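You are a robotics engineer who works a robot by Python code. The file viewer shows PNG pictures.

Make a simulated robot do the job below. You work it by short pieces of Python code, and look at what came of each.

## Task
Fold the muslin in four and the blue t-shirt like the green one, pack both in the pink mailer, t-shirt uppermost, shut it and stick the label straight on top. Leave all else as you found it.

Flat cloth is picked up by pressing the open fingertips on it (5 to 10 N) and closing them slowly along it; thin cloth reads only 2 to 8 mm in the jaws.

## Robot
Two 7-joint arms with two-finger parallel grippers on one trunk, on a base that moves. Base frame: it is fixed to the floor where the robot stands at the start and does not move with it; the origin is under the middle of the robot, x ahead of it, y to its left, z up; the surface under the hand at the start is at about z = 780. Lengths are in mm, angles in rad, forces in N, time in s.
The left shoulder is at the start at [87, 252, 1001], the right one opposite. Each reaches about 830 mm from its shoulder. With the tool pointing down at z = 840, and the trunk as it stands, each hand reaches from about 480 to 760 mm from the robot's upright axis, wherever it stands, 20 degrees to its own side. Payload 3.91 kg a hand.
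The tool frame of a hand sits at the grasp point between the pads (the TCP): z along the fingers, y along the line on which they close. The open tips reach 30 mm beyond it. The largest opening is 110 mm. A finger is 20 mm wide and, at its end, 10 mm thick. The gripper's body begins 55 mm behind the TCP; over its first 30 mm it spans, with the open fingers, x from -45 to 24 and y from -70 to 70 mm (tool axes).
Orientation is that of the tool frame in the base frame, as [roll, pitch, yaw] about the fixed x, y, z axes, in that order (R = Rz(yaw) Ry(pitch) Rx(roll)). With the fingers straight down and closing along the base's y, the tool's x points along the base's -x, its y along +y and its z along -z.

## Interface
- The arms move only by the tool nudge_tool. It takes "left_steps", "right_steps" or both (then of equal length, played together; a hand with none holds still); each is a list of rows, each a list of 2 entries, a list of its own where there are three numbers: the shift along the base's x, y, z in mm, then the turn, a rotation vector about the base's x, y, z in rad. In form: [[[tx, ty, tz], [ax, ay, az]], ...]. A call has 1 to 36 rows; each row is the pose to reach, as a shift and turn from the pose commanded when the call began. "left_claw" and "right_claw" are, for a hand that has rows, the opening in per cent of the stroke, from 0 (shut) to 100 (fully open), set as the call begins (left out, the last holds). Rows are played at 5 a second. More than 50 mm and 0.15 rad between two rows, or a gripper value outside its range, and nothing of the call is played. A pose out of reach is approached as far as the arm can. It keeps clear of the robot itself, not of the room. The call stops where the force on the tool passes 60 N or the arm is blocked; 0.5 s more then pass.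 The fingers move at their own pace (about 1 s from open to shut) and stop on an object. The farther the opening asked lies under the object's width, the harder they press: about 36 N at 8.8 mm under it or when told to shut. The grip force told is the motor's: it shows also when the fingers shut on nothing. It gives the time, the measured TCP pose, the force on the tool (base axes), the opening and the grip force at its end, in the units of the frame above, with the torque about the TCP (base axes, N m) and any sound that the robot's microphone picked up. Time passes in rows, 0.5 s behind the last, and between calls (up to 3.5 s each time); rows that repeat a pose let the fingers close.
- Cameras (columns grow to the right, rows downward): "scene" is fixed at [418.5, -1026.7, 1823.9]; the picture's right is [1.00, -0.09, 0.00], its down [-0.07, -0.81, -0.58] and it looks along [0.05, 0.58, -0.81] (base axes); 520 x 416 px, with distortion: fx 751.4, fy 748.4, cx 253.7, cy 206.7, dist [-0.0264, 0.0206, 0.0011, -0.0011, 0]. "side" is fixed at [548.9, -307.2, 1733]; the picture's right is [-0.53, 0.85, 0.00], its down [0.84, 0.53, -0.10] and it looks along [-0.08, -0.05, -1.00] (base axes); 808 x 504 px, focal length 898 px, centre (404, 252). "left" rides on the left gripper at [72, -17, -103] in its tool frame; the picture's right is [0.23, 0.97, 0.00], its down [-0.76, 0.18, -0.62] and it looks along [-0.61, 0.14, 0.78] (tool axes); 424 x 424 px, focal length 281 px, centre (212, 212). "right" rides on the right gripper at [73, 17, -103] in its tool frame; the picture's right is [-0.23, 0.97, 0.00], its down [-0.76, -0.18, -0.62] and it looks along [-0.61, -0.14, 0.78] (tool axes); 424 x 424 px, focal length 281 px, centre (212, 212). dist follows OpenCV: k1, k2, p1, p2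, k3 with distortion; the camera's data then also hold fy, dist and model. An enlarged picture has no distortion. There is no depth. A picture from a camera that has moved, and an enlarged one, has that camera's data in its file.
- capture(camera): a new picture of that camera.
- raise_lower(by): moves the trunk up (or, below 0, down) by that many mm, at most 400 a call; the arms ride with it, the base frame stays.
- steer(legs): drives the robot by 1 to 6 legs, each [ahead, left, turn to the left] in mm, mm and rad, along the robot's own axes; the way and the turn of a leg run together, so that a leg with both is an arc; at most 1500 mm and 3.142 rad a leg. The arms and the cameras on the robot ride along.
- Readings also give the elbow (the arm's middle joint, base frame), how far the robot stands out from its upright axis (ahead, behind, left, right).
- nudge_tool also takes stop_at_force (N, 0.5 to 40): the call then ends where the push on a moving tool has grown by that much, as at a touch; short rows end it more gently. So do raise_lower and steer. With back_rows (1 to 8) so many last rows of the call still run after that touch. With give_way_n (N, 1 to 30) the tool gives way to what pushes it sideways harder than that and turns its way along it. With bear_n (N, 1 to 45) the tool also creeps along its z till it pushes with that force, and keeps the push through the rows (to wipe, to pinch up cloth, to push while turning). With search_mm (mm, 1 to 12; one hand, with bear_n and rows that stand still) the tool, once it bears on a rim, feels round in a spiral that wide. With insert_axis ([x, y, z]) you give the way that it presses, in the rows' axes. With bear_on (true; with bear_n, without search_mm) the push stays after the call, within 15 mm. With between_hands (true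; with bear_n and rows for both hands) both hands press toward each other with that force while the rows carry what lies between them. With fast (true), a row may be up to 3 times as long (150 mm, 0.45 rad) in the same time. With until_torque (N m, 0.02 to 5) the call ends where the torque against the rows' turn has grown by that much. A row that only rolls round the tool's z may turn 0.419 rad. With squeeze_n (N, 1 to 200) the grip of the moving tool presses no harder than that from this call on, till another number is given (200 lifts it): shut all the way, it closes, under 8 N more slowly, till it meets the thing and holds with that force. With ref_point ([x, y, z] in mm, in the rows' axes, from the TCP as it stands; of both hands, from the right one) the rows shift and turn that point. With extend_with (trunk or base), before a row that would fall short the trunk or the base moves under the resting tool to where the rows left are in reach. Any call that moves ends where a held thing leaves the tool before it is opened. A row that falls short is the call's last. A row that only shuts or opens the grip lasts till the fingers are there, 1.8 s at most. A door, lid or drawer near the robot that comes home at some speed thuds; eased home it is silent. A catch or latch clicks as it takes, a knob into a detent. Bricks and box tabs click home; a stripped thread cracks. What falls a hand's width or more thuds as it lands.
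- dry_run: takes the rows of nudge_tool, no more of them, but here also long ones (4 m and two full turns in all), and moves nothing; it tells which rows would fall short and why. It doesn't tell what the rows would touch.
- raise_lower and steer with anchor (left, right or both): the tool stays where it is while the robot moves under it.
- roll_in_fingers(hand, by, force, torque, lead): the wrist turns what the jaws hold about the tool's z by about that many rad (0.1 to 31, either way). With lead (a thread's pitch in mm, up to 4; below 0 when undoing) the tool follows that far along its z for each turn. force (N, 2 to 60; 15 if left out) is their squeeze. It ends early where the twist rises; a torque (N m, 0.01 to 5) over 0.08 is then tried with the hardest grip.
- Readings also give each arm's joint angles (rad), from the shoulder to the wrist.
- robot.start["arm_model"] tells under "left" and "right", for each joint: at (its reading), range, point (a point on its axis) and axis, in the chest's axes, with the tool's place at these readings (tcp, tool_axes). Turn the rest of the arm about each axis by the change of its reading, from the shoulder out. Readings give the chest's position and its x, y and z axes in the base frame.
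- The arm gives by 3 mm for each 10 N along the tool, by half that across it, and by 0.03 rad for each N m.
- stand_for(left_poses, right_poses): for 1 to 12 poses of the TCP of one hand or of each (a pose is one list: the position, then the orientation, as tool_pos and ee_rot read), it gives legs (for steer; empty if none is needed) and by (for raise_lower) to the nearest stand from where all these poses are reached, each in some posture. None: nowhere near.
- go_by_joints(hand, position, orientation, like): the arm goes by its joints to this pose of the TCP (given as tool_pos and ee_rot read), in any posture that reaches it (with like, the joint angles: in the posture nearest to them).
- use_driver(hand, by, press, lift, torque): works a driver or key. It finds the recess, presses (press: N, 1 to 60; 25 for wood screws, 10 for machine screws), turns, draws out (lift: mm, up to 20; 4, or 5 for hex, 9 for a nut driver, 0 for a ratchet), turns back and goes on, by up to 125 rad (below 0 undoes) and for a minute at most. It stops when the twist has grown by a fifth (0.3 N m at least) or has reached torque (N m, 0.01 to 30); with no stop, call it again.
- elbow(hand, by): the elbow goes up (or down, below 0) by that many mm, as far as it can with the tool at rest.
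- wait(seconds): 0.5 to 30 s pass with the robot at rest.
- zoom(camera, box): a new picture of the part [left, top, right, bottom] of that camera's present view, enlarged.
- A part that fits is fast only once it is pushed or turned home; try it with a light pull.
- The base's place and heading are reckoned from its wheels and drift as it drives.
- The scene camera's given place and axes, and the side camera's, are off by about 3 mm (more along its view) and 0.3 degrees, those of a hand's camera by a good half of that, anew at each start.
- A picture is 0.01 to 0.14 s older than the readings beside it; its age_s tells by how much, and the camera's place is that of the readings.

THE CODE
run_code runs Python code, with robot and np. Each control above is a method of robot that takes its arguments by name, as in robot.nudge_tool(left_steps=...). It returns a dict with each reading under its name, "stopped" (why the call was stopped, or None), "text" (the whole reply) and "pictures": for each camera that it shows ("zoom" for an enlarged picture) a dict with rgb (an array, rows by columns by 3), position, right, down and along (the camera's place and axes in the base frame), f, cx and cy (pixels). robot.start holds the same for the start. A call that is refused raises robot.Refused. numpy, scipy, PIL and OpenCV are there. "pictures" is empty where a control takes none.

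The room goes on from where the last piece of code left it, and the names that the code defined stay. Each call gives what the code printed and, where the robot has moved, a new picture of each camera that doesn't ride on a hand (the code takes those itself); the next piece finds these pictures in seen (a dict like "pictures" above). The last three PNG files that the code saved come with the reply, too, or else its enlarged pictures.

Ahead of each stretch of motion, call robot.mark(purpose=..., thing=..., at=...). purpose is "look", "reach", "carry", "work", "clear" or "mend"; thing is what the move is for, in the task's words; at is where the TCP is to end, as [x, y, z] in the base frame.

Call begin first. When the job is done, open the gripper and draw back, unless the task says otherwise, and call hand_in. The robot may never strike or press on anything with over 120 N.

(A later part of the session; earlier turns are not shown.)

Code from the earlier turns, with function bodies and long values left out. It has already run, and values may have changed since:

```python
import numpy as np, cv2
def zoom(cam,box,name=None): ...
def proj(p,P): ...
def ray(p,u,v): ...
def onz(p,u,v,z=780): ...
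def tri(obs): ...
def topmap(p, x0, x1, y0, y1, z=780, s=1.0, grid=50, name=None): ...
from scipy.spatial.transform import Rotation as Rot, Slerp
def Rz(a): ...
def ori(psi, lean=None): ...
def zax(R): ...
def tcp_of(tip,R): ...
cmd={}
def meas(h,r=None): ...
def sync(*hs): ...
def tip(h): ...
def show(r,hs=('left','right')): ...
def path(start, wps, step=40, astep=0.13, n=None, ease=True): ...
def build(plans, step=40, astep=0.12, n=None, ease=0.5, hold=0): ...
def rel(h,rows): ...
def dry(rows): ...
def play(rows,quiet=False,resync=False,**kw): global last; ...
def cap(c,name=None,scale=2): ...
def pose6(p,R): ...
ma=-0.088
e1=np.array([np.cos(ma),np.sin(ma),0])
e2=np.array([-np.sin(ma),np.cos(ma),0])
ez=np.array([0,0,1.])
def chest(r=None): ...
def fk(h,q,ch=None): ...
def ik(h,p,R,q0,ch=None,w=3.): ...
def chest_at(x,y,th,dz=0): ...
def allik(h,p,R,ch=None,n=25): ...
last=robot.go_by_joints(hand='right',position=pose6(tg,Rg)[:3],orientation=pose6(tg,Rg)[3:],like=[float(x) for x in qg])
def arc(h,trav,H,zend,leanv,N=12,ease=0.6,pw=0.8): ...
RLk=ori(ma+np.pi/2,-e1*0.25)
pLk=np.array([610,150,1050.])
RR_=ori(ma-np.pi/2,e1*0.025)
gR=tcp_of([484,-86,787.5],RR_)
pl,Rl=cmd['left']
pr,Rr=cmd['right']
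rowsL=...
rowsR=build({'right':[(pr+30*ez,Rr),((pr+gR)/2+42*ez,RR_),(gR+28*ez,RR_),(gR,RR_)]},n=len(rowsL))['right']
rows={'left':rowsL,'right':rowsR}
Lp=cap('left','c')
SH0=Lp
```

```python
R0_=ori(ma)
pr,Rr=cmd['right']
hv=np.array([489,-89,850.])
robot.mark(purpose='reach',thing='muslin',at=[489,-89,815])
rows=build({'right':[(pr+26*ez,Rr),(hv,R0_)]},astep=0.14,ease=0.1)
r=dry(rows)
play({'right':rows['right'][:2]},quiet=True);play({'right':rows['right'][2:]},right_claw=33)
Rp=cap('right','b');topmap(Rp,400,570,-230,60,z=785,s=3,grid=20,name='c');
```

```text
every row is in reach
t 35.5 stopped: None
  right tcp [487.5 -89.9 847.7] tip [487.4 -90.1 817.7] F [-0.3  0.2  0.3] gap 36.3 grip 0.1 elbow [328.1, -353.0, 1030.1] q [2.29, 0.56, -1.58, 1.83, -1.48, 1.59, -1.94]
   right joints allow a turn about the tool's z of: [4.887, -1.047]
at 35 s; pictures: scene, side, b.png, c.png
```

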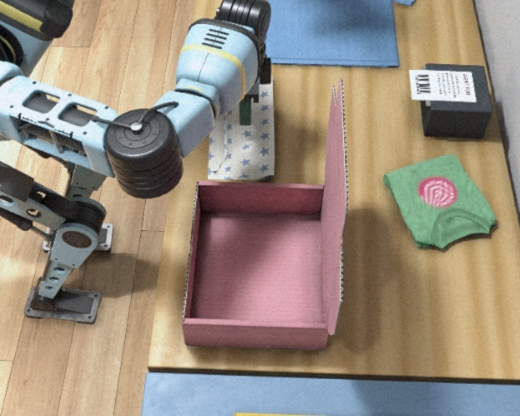

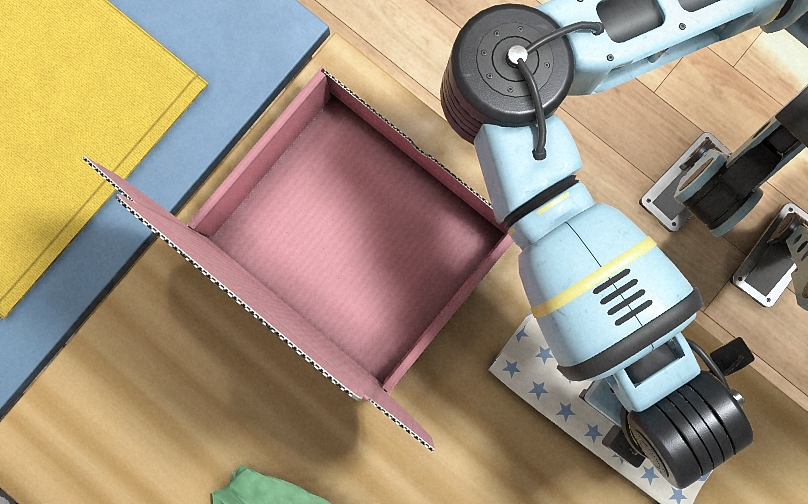

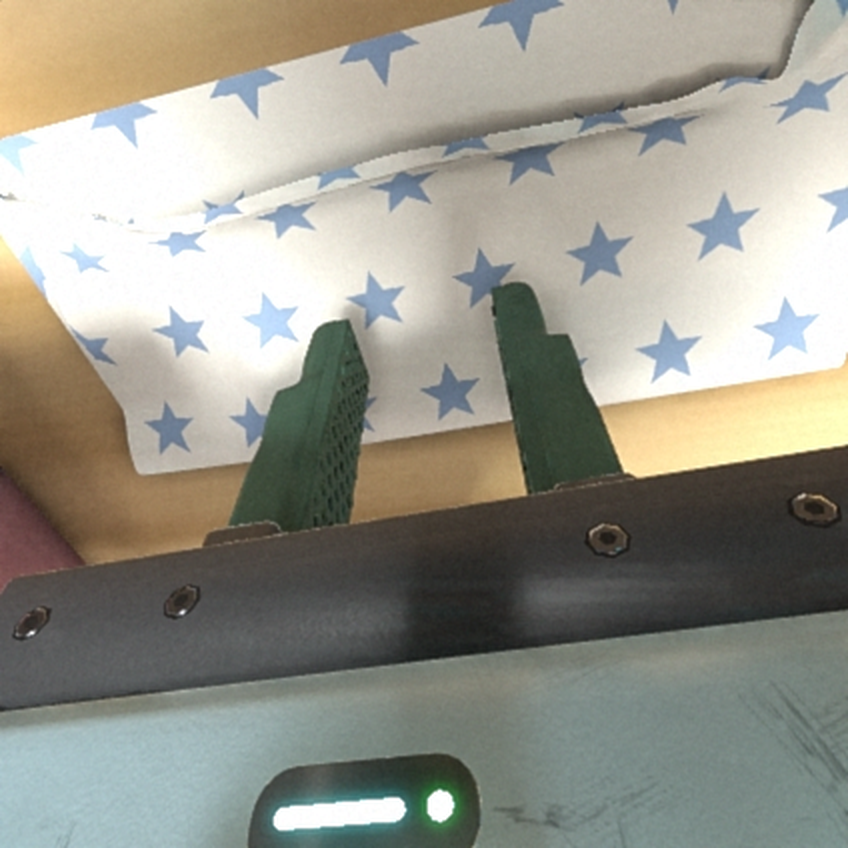

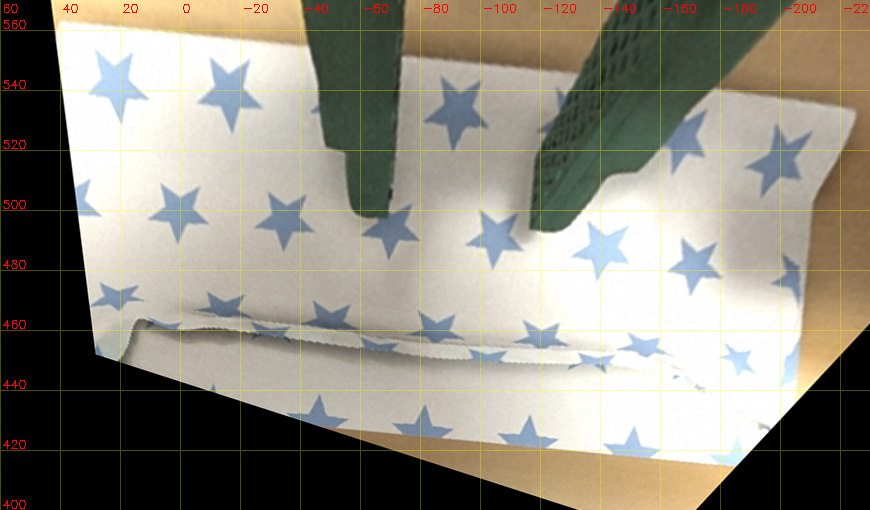

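```python
R0_=ori(-0.105)
g=np.array([488,-87,819.])
robot.mark(purpose='reach',thing='muslin',at=[488,-87,815])
play(build({'right':[(g,R0_)]},step=12),quiet=True)
play({'right':[cmd['right']]*4},bear_n=8,resync=True);print(last['right_ft_torque'])
robot.mark(purpose='work',thing='muslin',at=[488,-87,815])
play({'right':[cmd['right']]*6},bear_n=8,right_claw=0,resync=True)
cap('right','b');c=zoom('scene',[195,65,295,190],'z3')
```

```text
t 37.3 stopped: None
  right tcp [487.1 -87.1 814.5] tip [487.1 -87.1 784.5] F [-1.1 -1.3  8.2] gap 36.2 grip 0.1 elbow [329.0, -352.0, 1012.0] q [2.23, 0.56, -1.61, 1.83, -1.54, 1.54, -1.91]
   right joints allow a turn about the tool's z of: [4.887, -1.047]
[0.13, 0.0, 0.02]
t 39.7 stopped: None
  right tcp [487.3 -86.6 814.4] tip [487.4 -86.7 784.4] F [-0.7  1.   8.3] gap 1.8 grip 36.1 elbow [330.2, -352.1, 1012.0] q [2.23, 0.55, -1.61, 1.83, -1.54, 1.54, -1.9]
   right joints allow a turn about the tool's z of: [4.887, -1.047]
at 40 s; pictures: scene, side, b.png, z3.png
```

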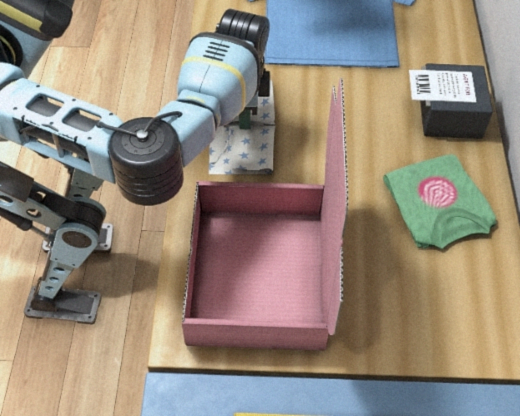

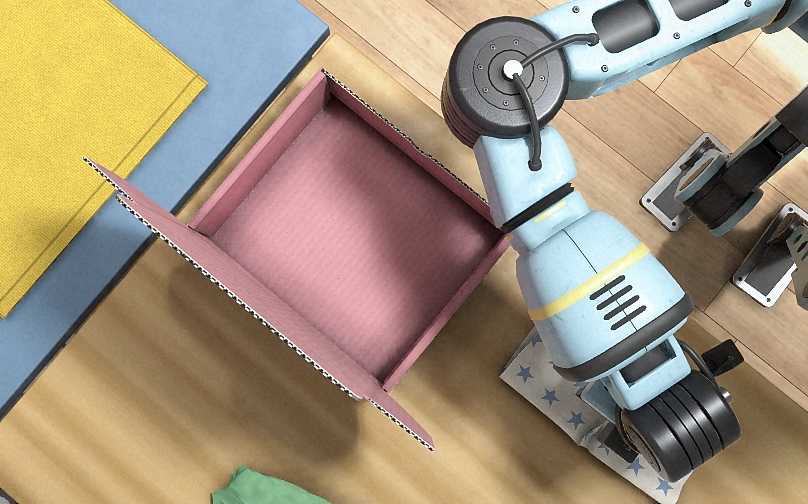

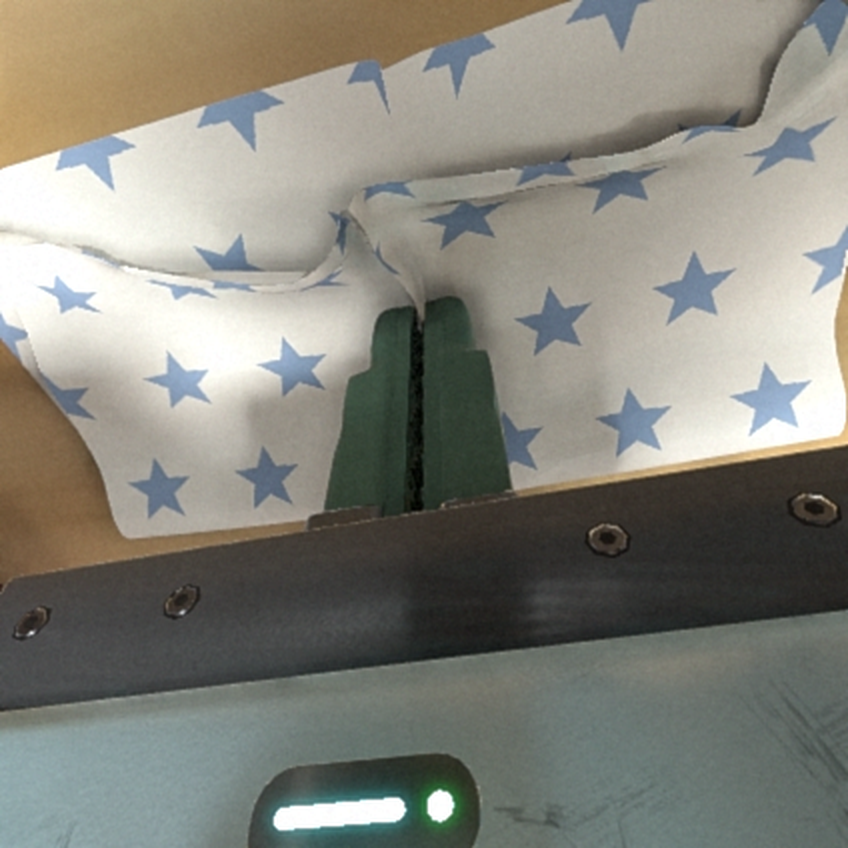

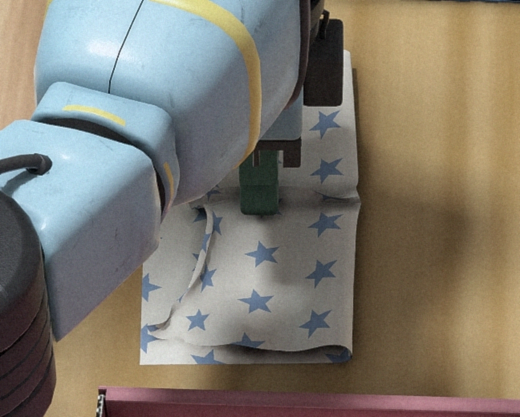

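```python
f1=np.array([np.cos(-.105),np.sin(-.105),0]);f2=np.array([-f1[1],f1[0],0])
p0,R0_=cmd['right'];mus_p0=p0.copy()
robot.mark(purpose='work',thing='muslin',at=[float(x) for x in p0+125*ez-45*f2])
play({'right':[(p0+a*ez-b*f2,R0_) for a,b in ((8,0),(22,3),(38,8))]})
cap('right','b');c=zoom('scene',[195,65,295,190],'z3')
```

```text
t 40.8 stopped: None
  right tcp [486.2 -95.2 848.5] tip [486.1 -95.4 818.5] F [-0.2  0.2  0.2] gap 1.8 grip 35.6 elbow [325.0, -356.9, 1027.2] q [2.28, 0.57, -1.57, 1.84, -1.48, 1.6, -1.92]
   right joints allow a turn about the tool's z of: [4.887, -1.047]
at 41 s; pictures: scene, side, b.png, z3.png
```

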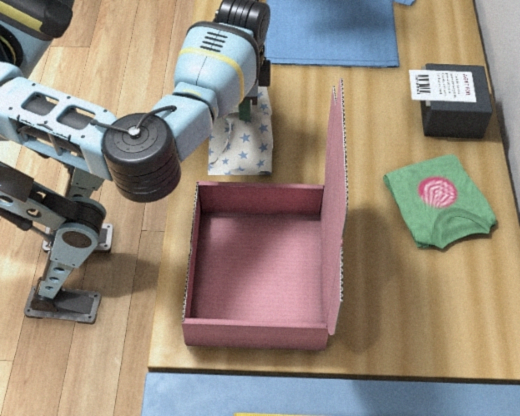

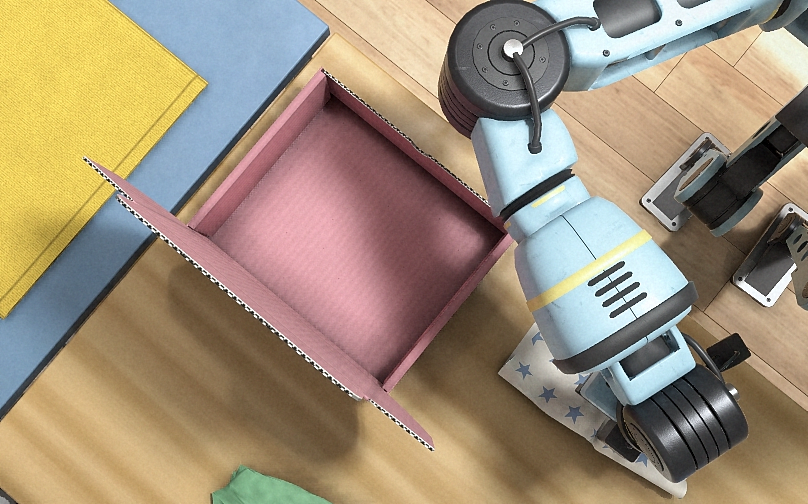

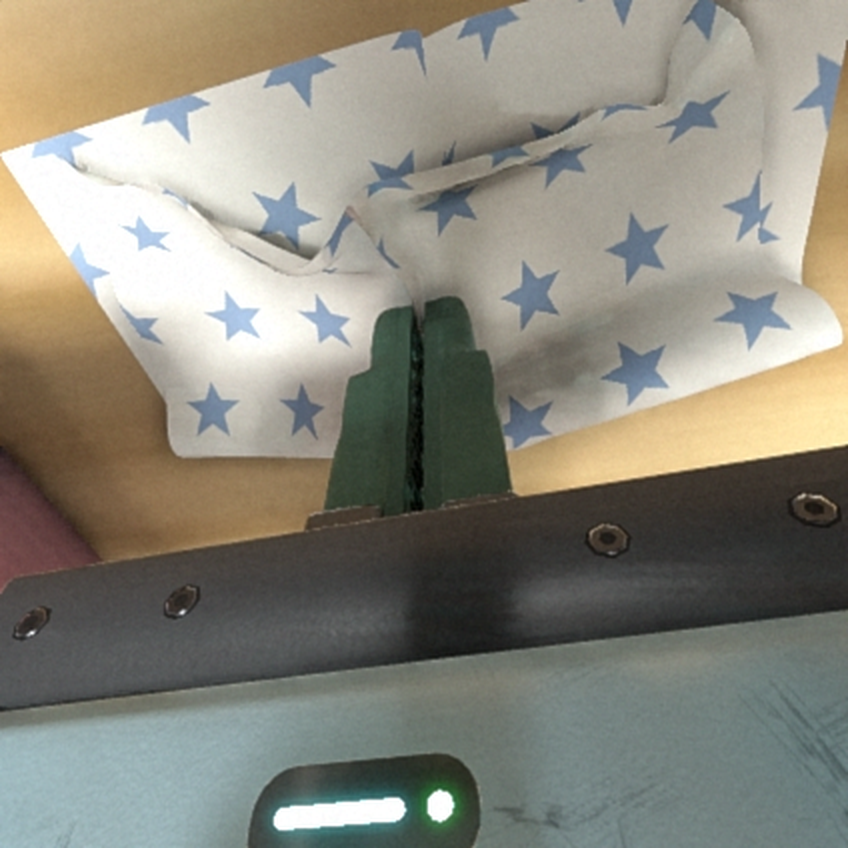

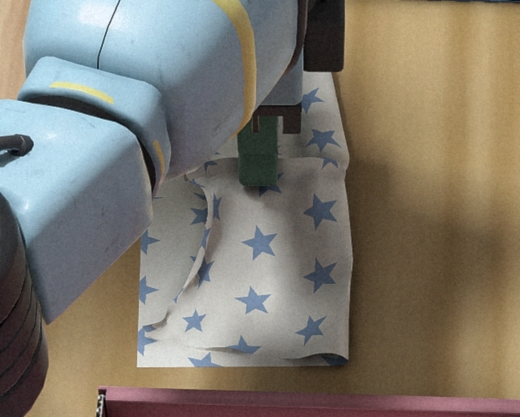

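```python
robot.mark(purpose='mend',thing='muslin',at=[float(x) for x in mus_p0])
R1=ori(-0.105,-f2*0.010)
play({'right':[(mus_p0+a*ez-b*f2,R1) for a,b in ((26,2),(13,-2),(6,-1),(3,0))]},quiet=True)
play({'right':[cmd['right']]*4},bear_n=7,resync=True);print(last['right_ft_torque'])
cap('right','a')
play({'right':[cmd['right']]*3},bear_n=7,right_claw=35,resync=True);print(last['right_ft_torque'])
cap('right','b');c=zoom('scene',[195,65,295,190],'z3')
```

```text
t 42.9 stopped: None
  right tcp [486.5 -86.9 814.5] tip [486.6 -86.6 784.5] F [-0.2  1.4  6.8] gap 1.8 grip 35.9 elbow [328.1, -354.0, 1007.9] q [2.22, 0.56, -1.6, 1.84, -1.55, 1.55, -1.91]
   right joints allow a turn about the tool's z of: [4.887, -1.047]
[0.03, -0.01, 0.0]
t 44.1 stopped: None
  right tcp [486.6 -87.4 814.5] tip [486.7 -87.1 784.5] F [-0.4  0.2  7. ] gap 38.2 grip 0.1 elbow [328.1, -354.0, 1007.9] q [2.22, 0.56, -1.6, 1.84, -1.55, 1.55, -1.91]
   right joints allow a turn about the tool's z of: [4.887, -1.047]
[-0.03, 0.01, 0.0]
at 44 s; pictures: scene, side, a.png, b.png, z3.png
```

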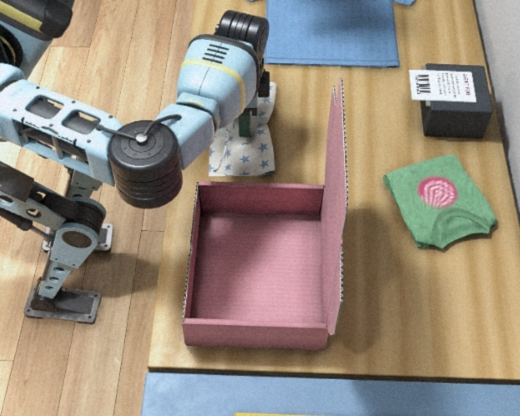

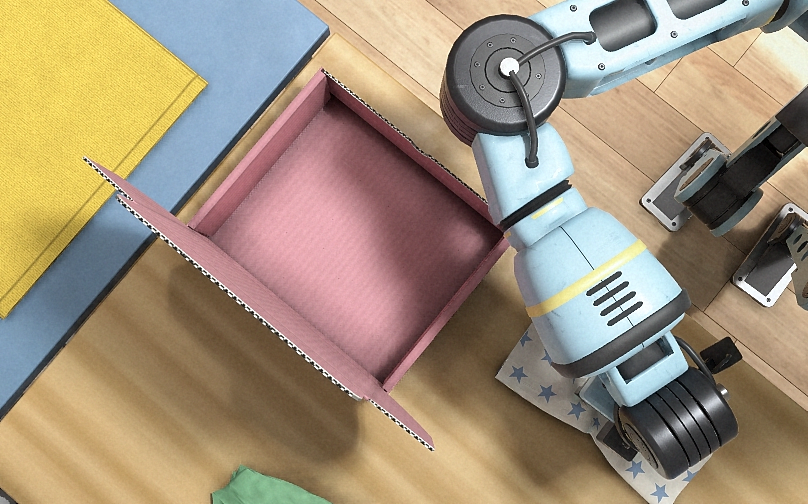

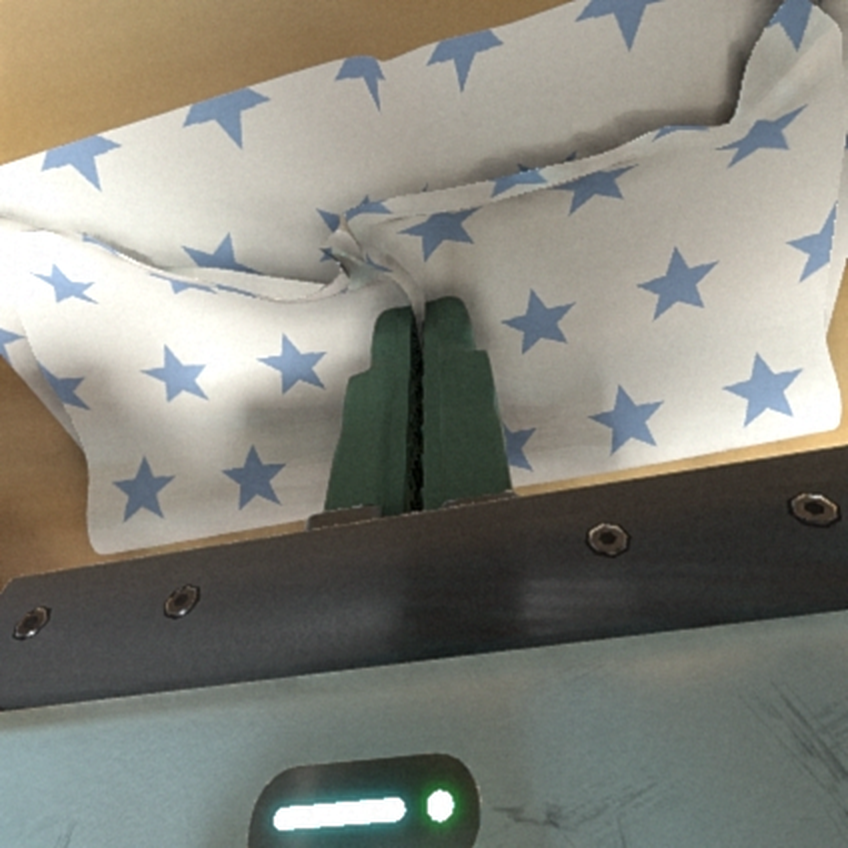

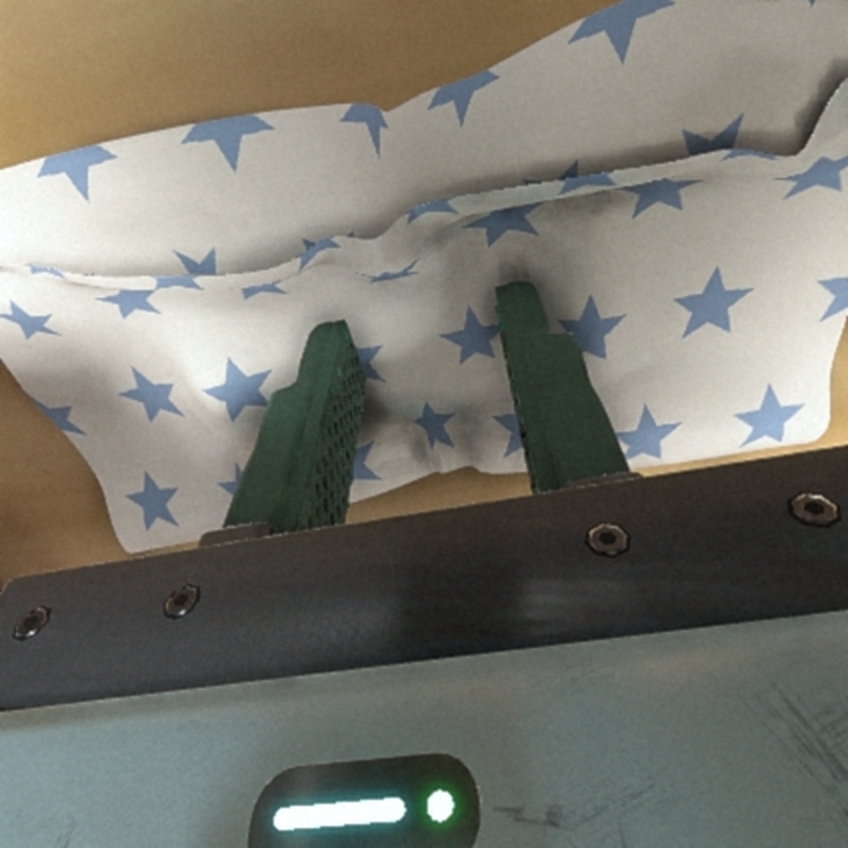

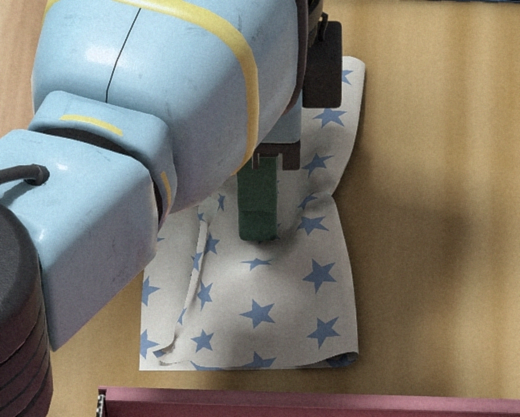

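```python
p0,_=cmd['right'];R1=ori(-0.105,-f2*0.008)
robot.mark(purpose='mend',thing='muslin',at=[float(x) for x in p0])
play({'right':[(p0+18*ez,R1)]},quiet=True)
play({'right':[(p0+22*ez,R1),(p0+22*ez,R1)]},right_claw=66)
Rp=cap('right','b');topmap(Rp,400,570,-230,60,z=785,s=3,grid=20,name='c');c=zoom('scene',[195,65,295,190],'z3')
```

```text
t 45.5 stopped: None
  right tcp [486.9 -87.5 833.5] tip [486.7 -87.2 803.5] F [-0.3  0.   0.3] gap 72.6 grip 0.0 elbow [328.2, -352.8, 1017.0] q [2.25, 0.56, -1.57, 1.83, -1.51, 1.58, -1.92]
   right joints allow a turn about the tool's z of: [4.887, -1.047]
at 46 s; pictures: scene, side, b.png, c.png, z3.png
```

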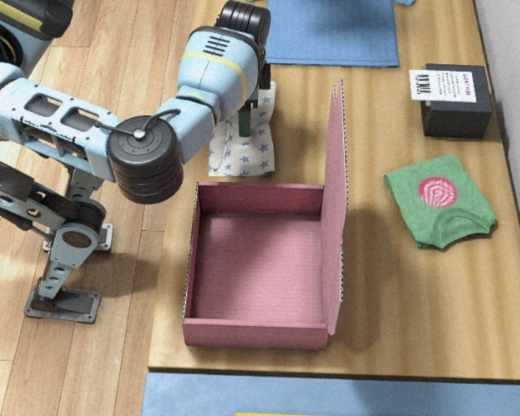

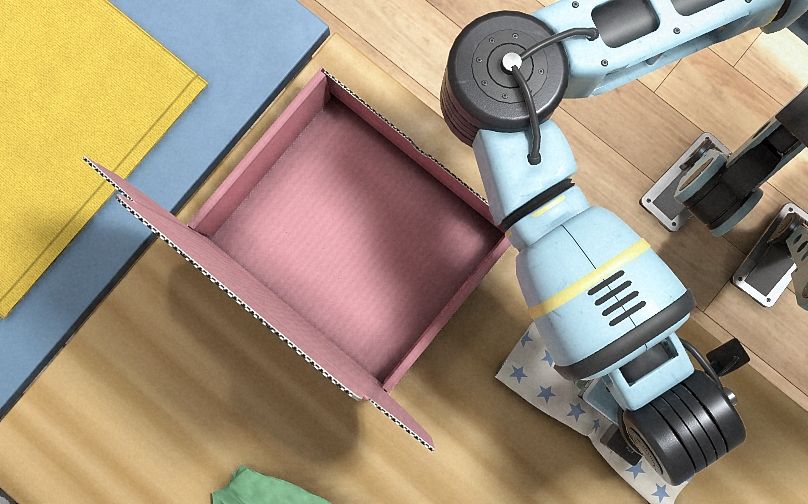

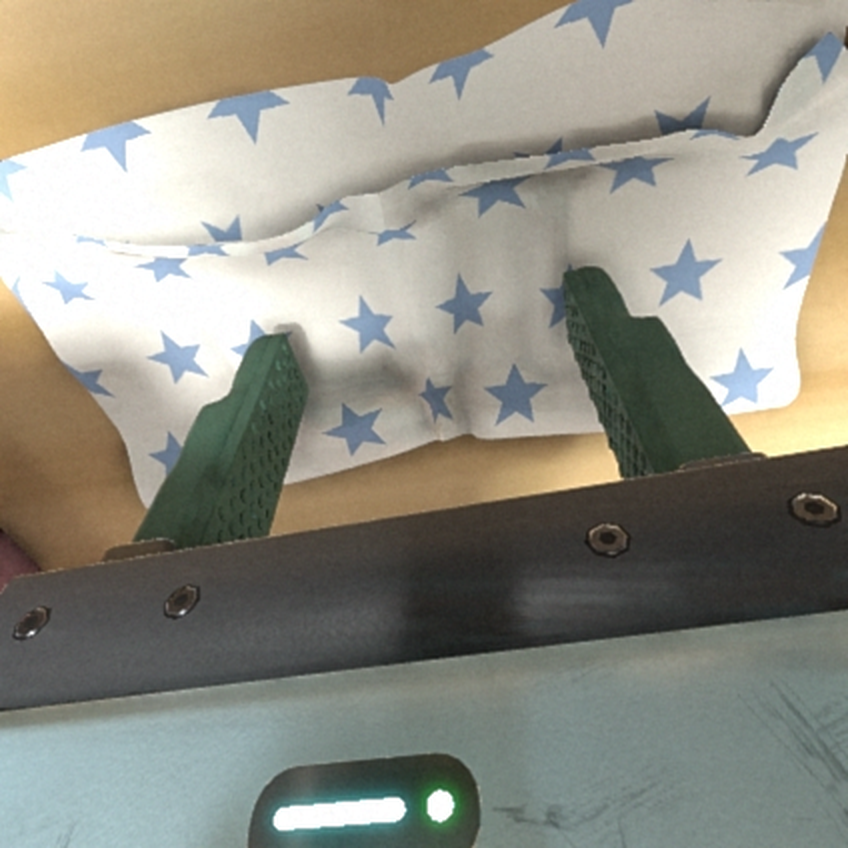

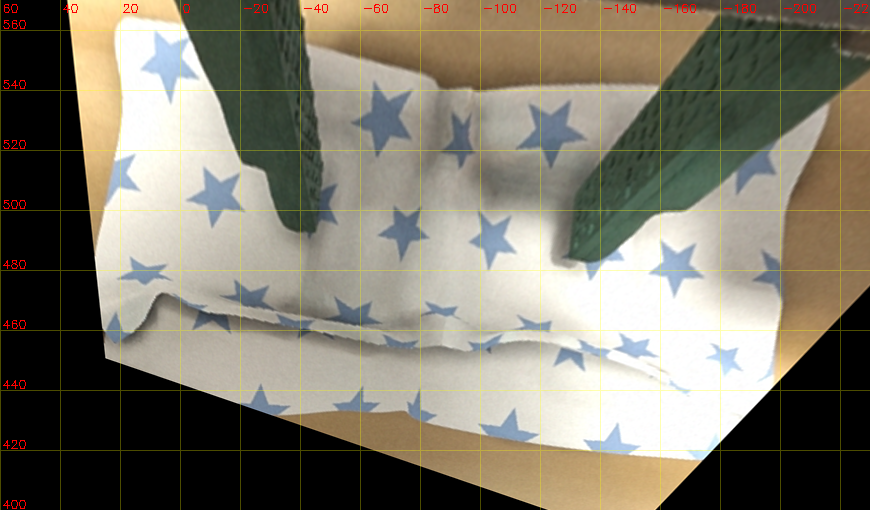

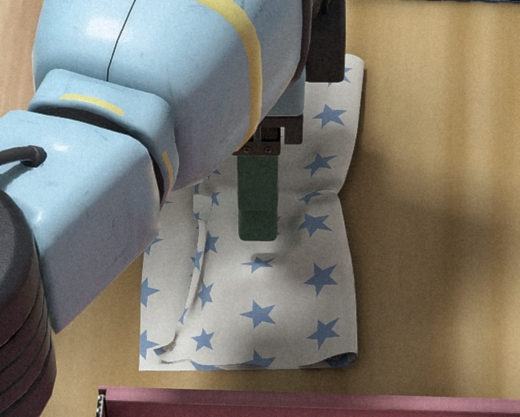

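```python
play({'right':[(p0+9*ez,R1),(p0+3*ez,R1)]},quiet=True)
play({'right':[cmd['right']]*4},bear_n=9,resync=True);print(last['right_ft_torque'])
cap('right','b');
```

```text
t 47.4 stopped: None
  right tcp [487.2 -87.6 814.5] tip [487.1 -87.3 784.5] F [-1.  -0.8  8.7] gap 72.6 grip 0.3 elbow [329.2, -354.1, 1005.9] q [2.21, 0.56, -1.59, 1.83, -1.55, 1.56, -1.92]
   right joints allow a turn about the tool's z of: [4.887, -1.047]
[-0.02, -0.02, 0.0]
at 47 s; pictures: scene, side, b.png
```

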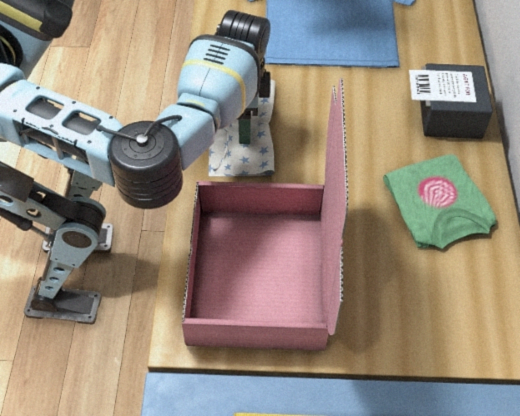

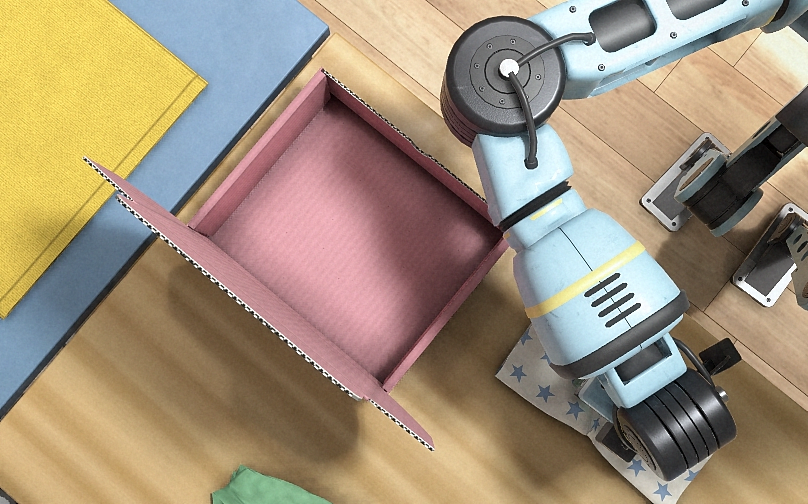

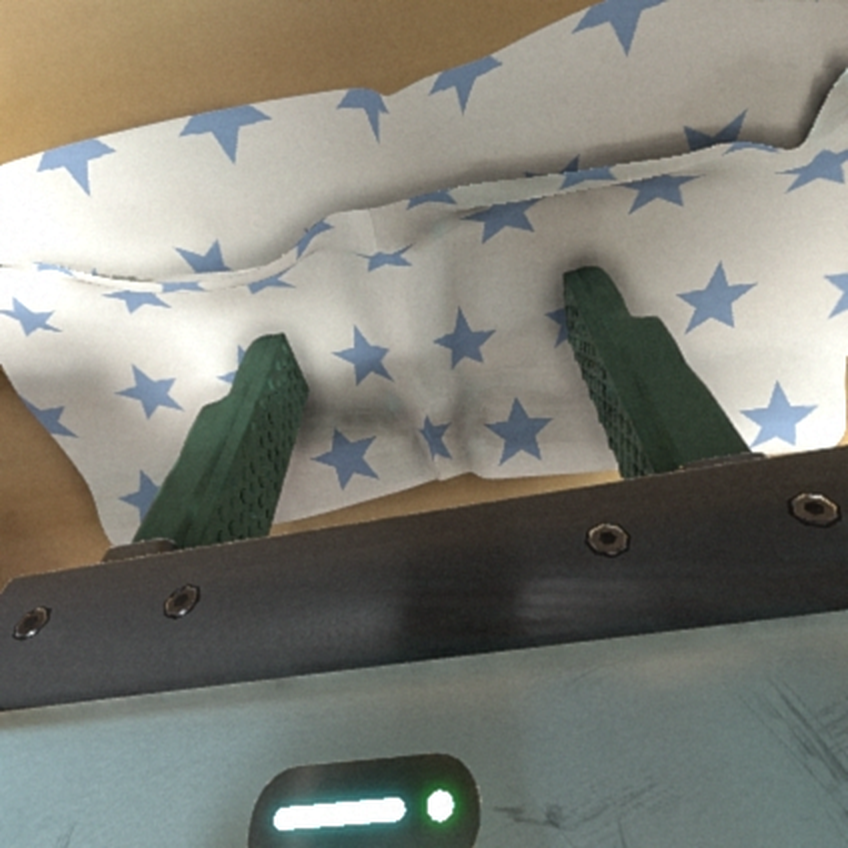

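```python
robot.mark(purpose='work',thing='muslin',at=[float(x) for x in cmd['right'][0]])
play({'right':[cmd['right']]*10},bear_n=9,right_claw=0,squeeze_n=7,resync=True);print(last['right_ft_torque'])
cap('right','b');c=zoom('scene',[195,65,295,190],'z3')
```

```text
t 54.5 stopped: None
  right tcp [487.1 -87.1 814.5] tip [487.2 -86.8 784.5] F [-0.5  1.3  8.3] gap 2.4 grip 13.4 elbow [327.9, -354.0, 1006.0] q [2.21, 0.56, -1.58, 1.84, -1.56, 1.56, -1.91]
   right joints allow a turn about the tool's z of: [4.887, -1.047]
[0.07, 0.02, -0.01]
at 54 s; pictures: scene, side, b.png, z3.png
```

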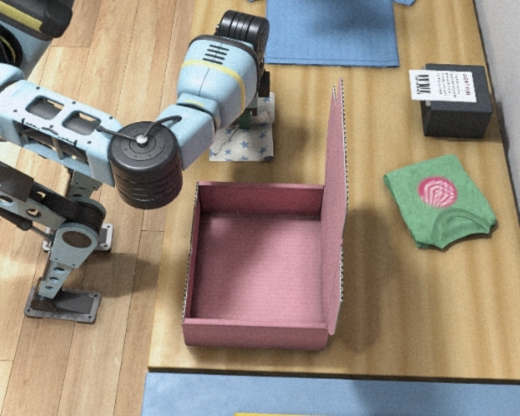

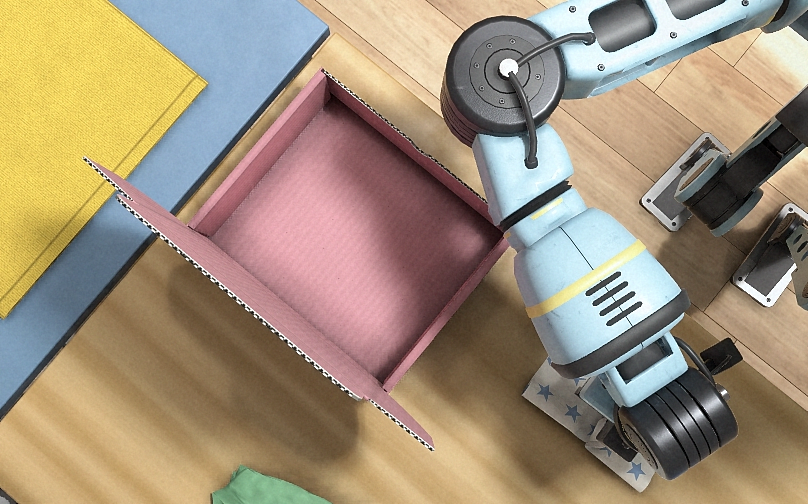

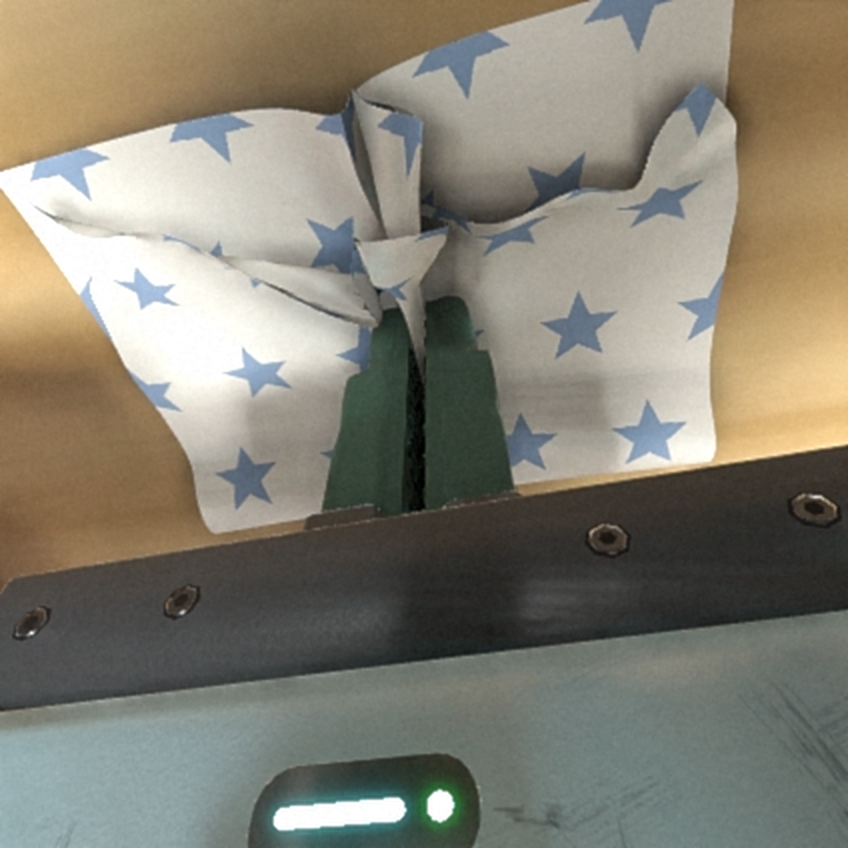

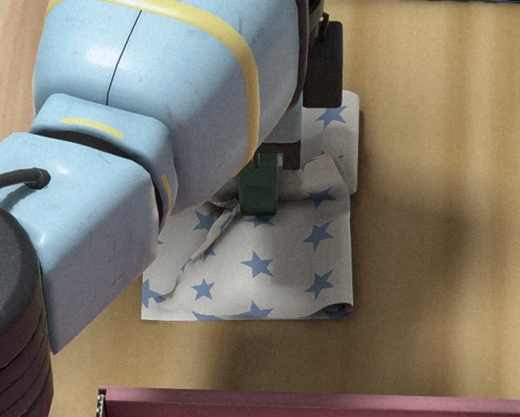

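```python
p0,R1=cmd['right'];mus_p0=p0.copy()
robot.mark(purpose='work',thing='muslin',at=[float(x) for x in p0+110*ez-45*f2])
play({'right':[(p0+a*ez-b*f2,R1) for a,b in ((5,0),(16,2),(30,5))]},squeeze_n=20)
cap('right','b');c=zoom('scene',[195,65,295,190],'z3')
```

```text
t 55.4 stopped: None
  right tcp [486.4 -92.9 840. ] tip [486.4 -92.7 810. ] F [-0.2 -0.3  0.1] gap 2.2 grip 21.4 elbow [326.0, -357.1, 1018.0] q [2.25, 0.57, -1.55, 1.84, -1.51, 1.6, -1.92]
   right joints allow a turn about the tool's z of: [4.887, -1.047]
at 56 s; pictures: scene, side, b.png, z3.png
```

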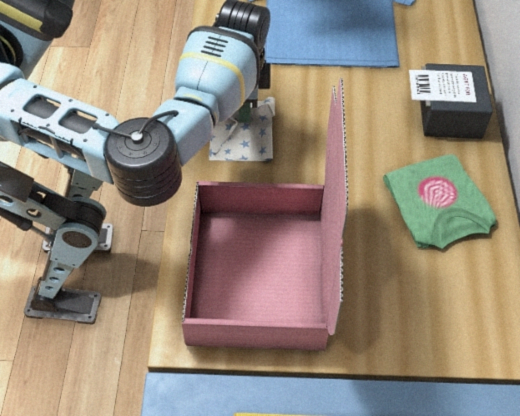

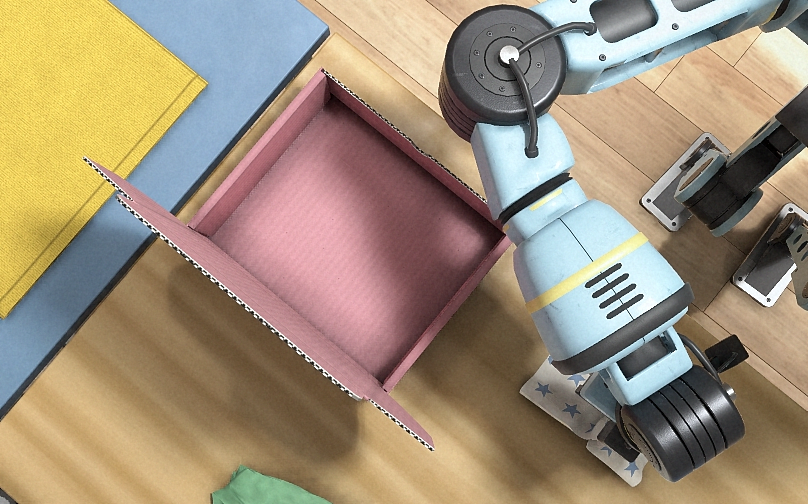

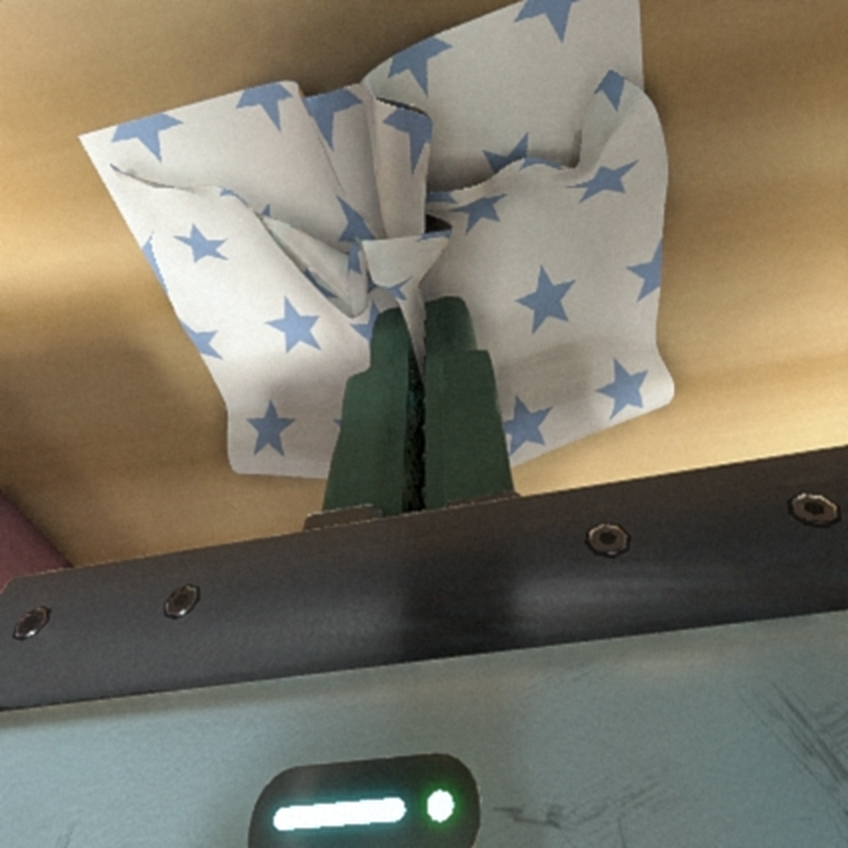

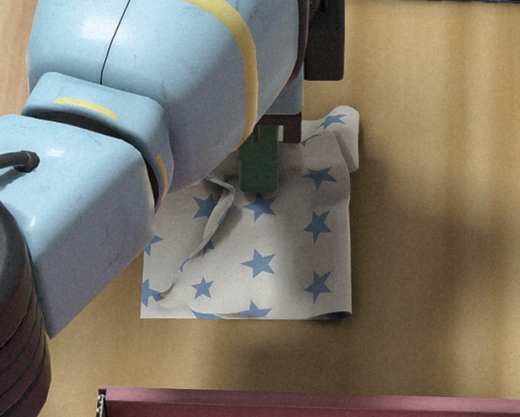

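```python
play({'right':[(mus_p0+a*ez-b*f2,R1) for a,b in ((45,10),(65,20),(85,31),(102,40),(112,45))]})
cap('right','b');c=zoom('scene',[185,55,295,190],'z3')
```

```text
t 57.2 stopped: None
  right tcp [ 481.7 -132.2  922.4] tip [ 481.7 -132.   892.4] F [-0.2  0.1  0.1] gap 2.2 grip 21.7 elbow [303.1, -379.0, 1056.0] q [2.38, 0.66, -1.47, 1.82, -1.37, 1.73, -2.0]
   right joints allow a turn about the tool's z of: [5.236, -0.873]
at 58 s; pictures: scene, side, b.png, z3.png
```

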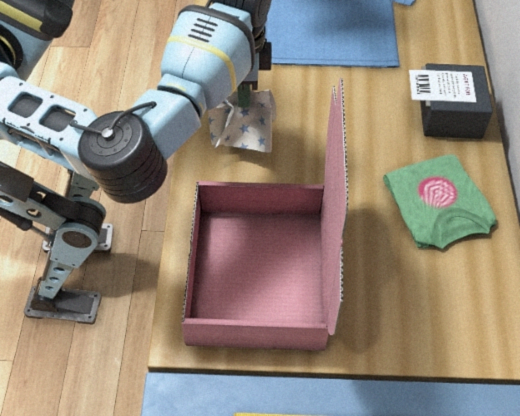

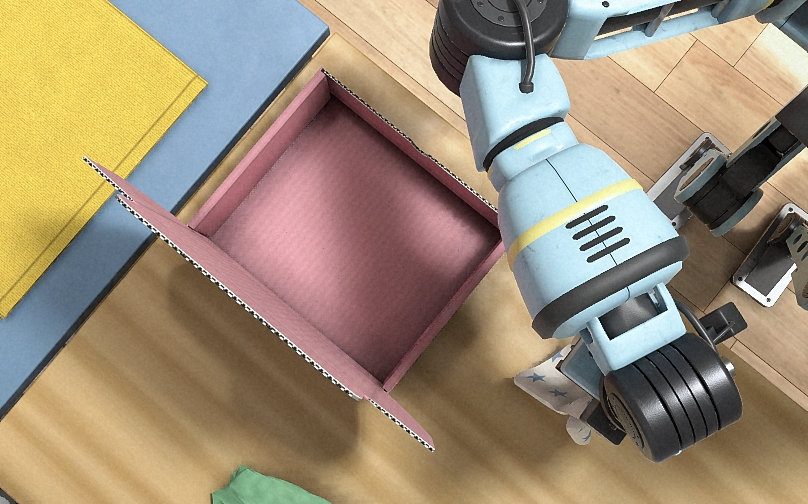

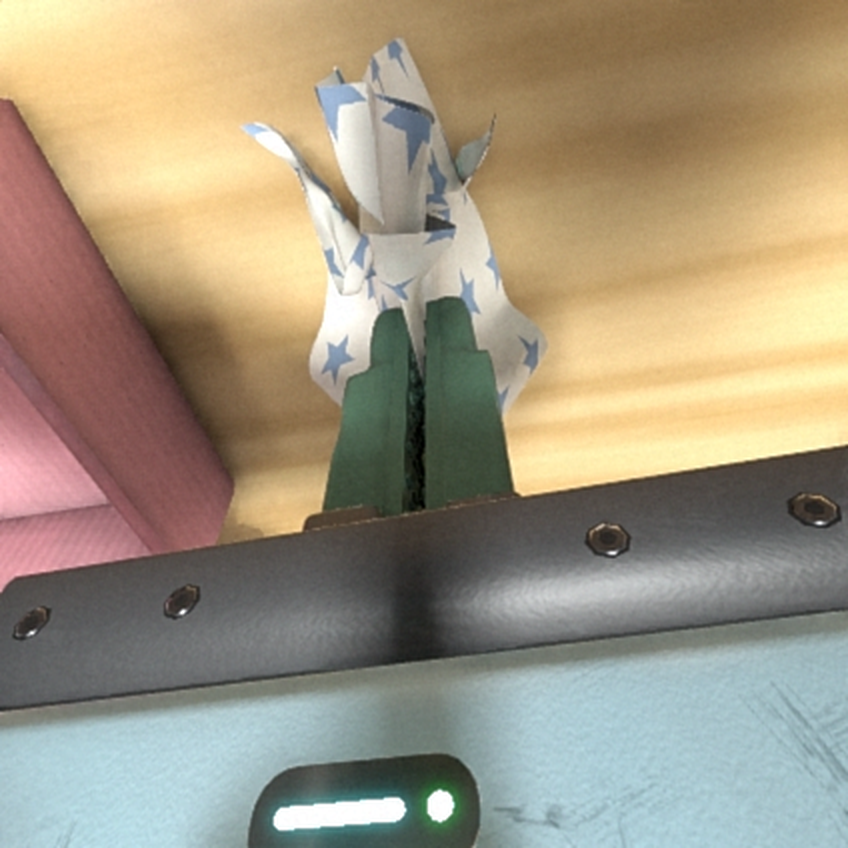

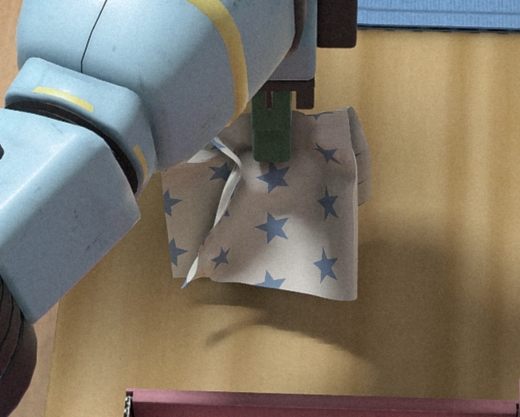

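```python
t0=tip('right');zt=784.5;p_,R_=cmd['right'];t0=p_+30*zax(R_)
def lay(t0,R0,dirv,prof,zt):
    rows=[]
    for s,h,l in prof:
        R=Rot.from_rotvec(np.cross(ez,dirv)*l)*R0
        t=np.array([t0[0],t0[1],zt])+s*dirv+h*ez
        rows.append((tcp_of(t,R),R))
    return rows
rows={'right':lay(t0,R_,f2,[(0,108,.08),(3,104,.2),(10,97,.33),(22,87,.45),(38,76,.54),(55,64,.61),(70,51,.67),(82,38,.73),(91,27,.78),(97,19,.82),(100,16,.84)],zt)}
r=dry(rows)
if 'every row' in r['text']:
    robot.mark(purpose='carry',thing='muslin',at=[float(x) for x in rows['right'][-1][0]])
    play(rows)
    cap('right','b');c=zoom('scene',[185,55,295,190],'z3');zs=zoom('side',[500,290,740,504],'z1')
```

```text
every row is in reach
t 60.5 stopped: None
  right tcp [494.8 -10.2 816.4] tip [492.2 -32.2 796.2] F [-0.3  0.6 -0.1] gap 2.2 grip 21.7 elbow [382.0, -124.1, 1066.1] q [2.45, -0.18, -2.07, 1.33, -1.36, 1.93, -1.83]
   right joints allow a turn about the tool's z of: [0.175, -1.047]
at 61 s; pictures: scene, side, b.png, z3.png, z1.png
```

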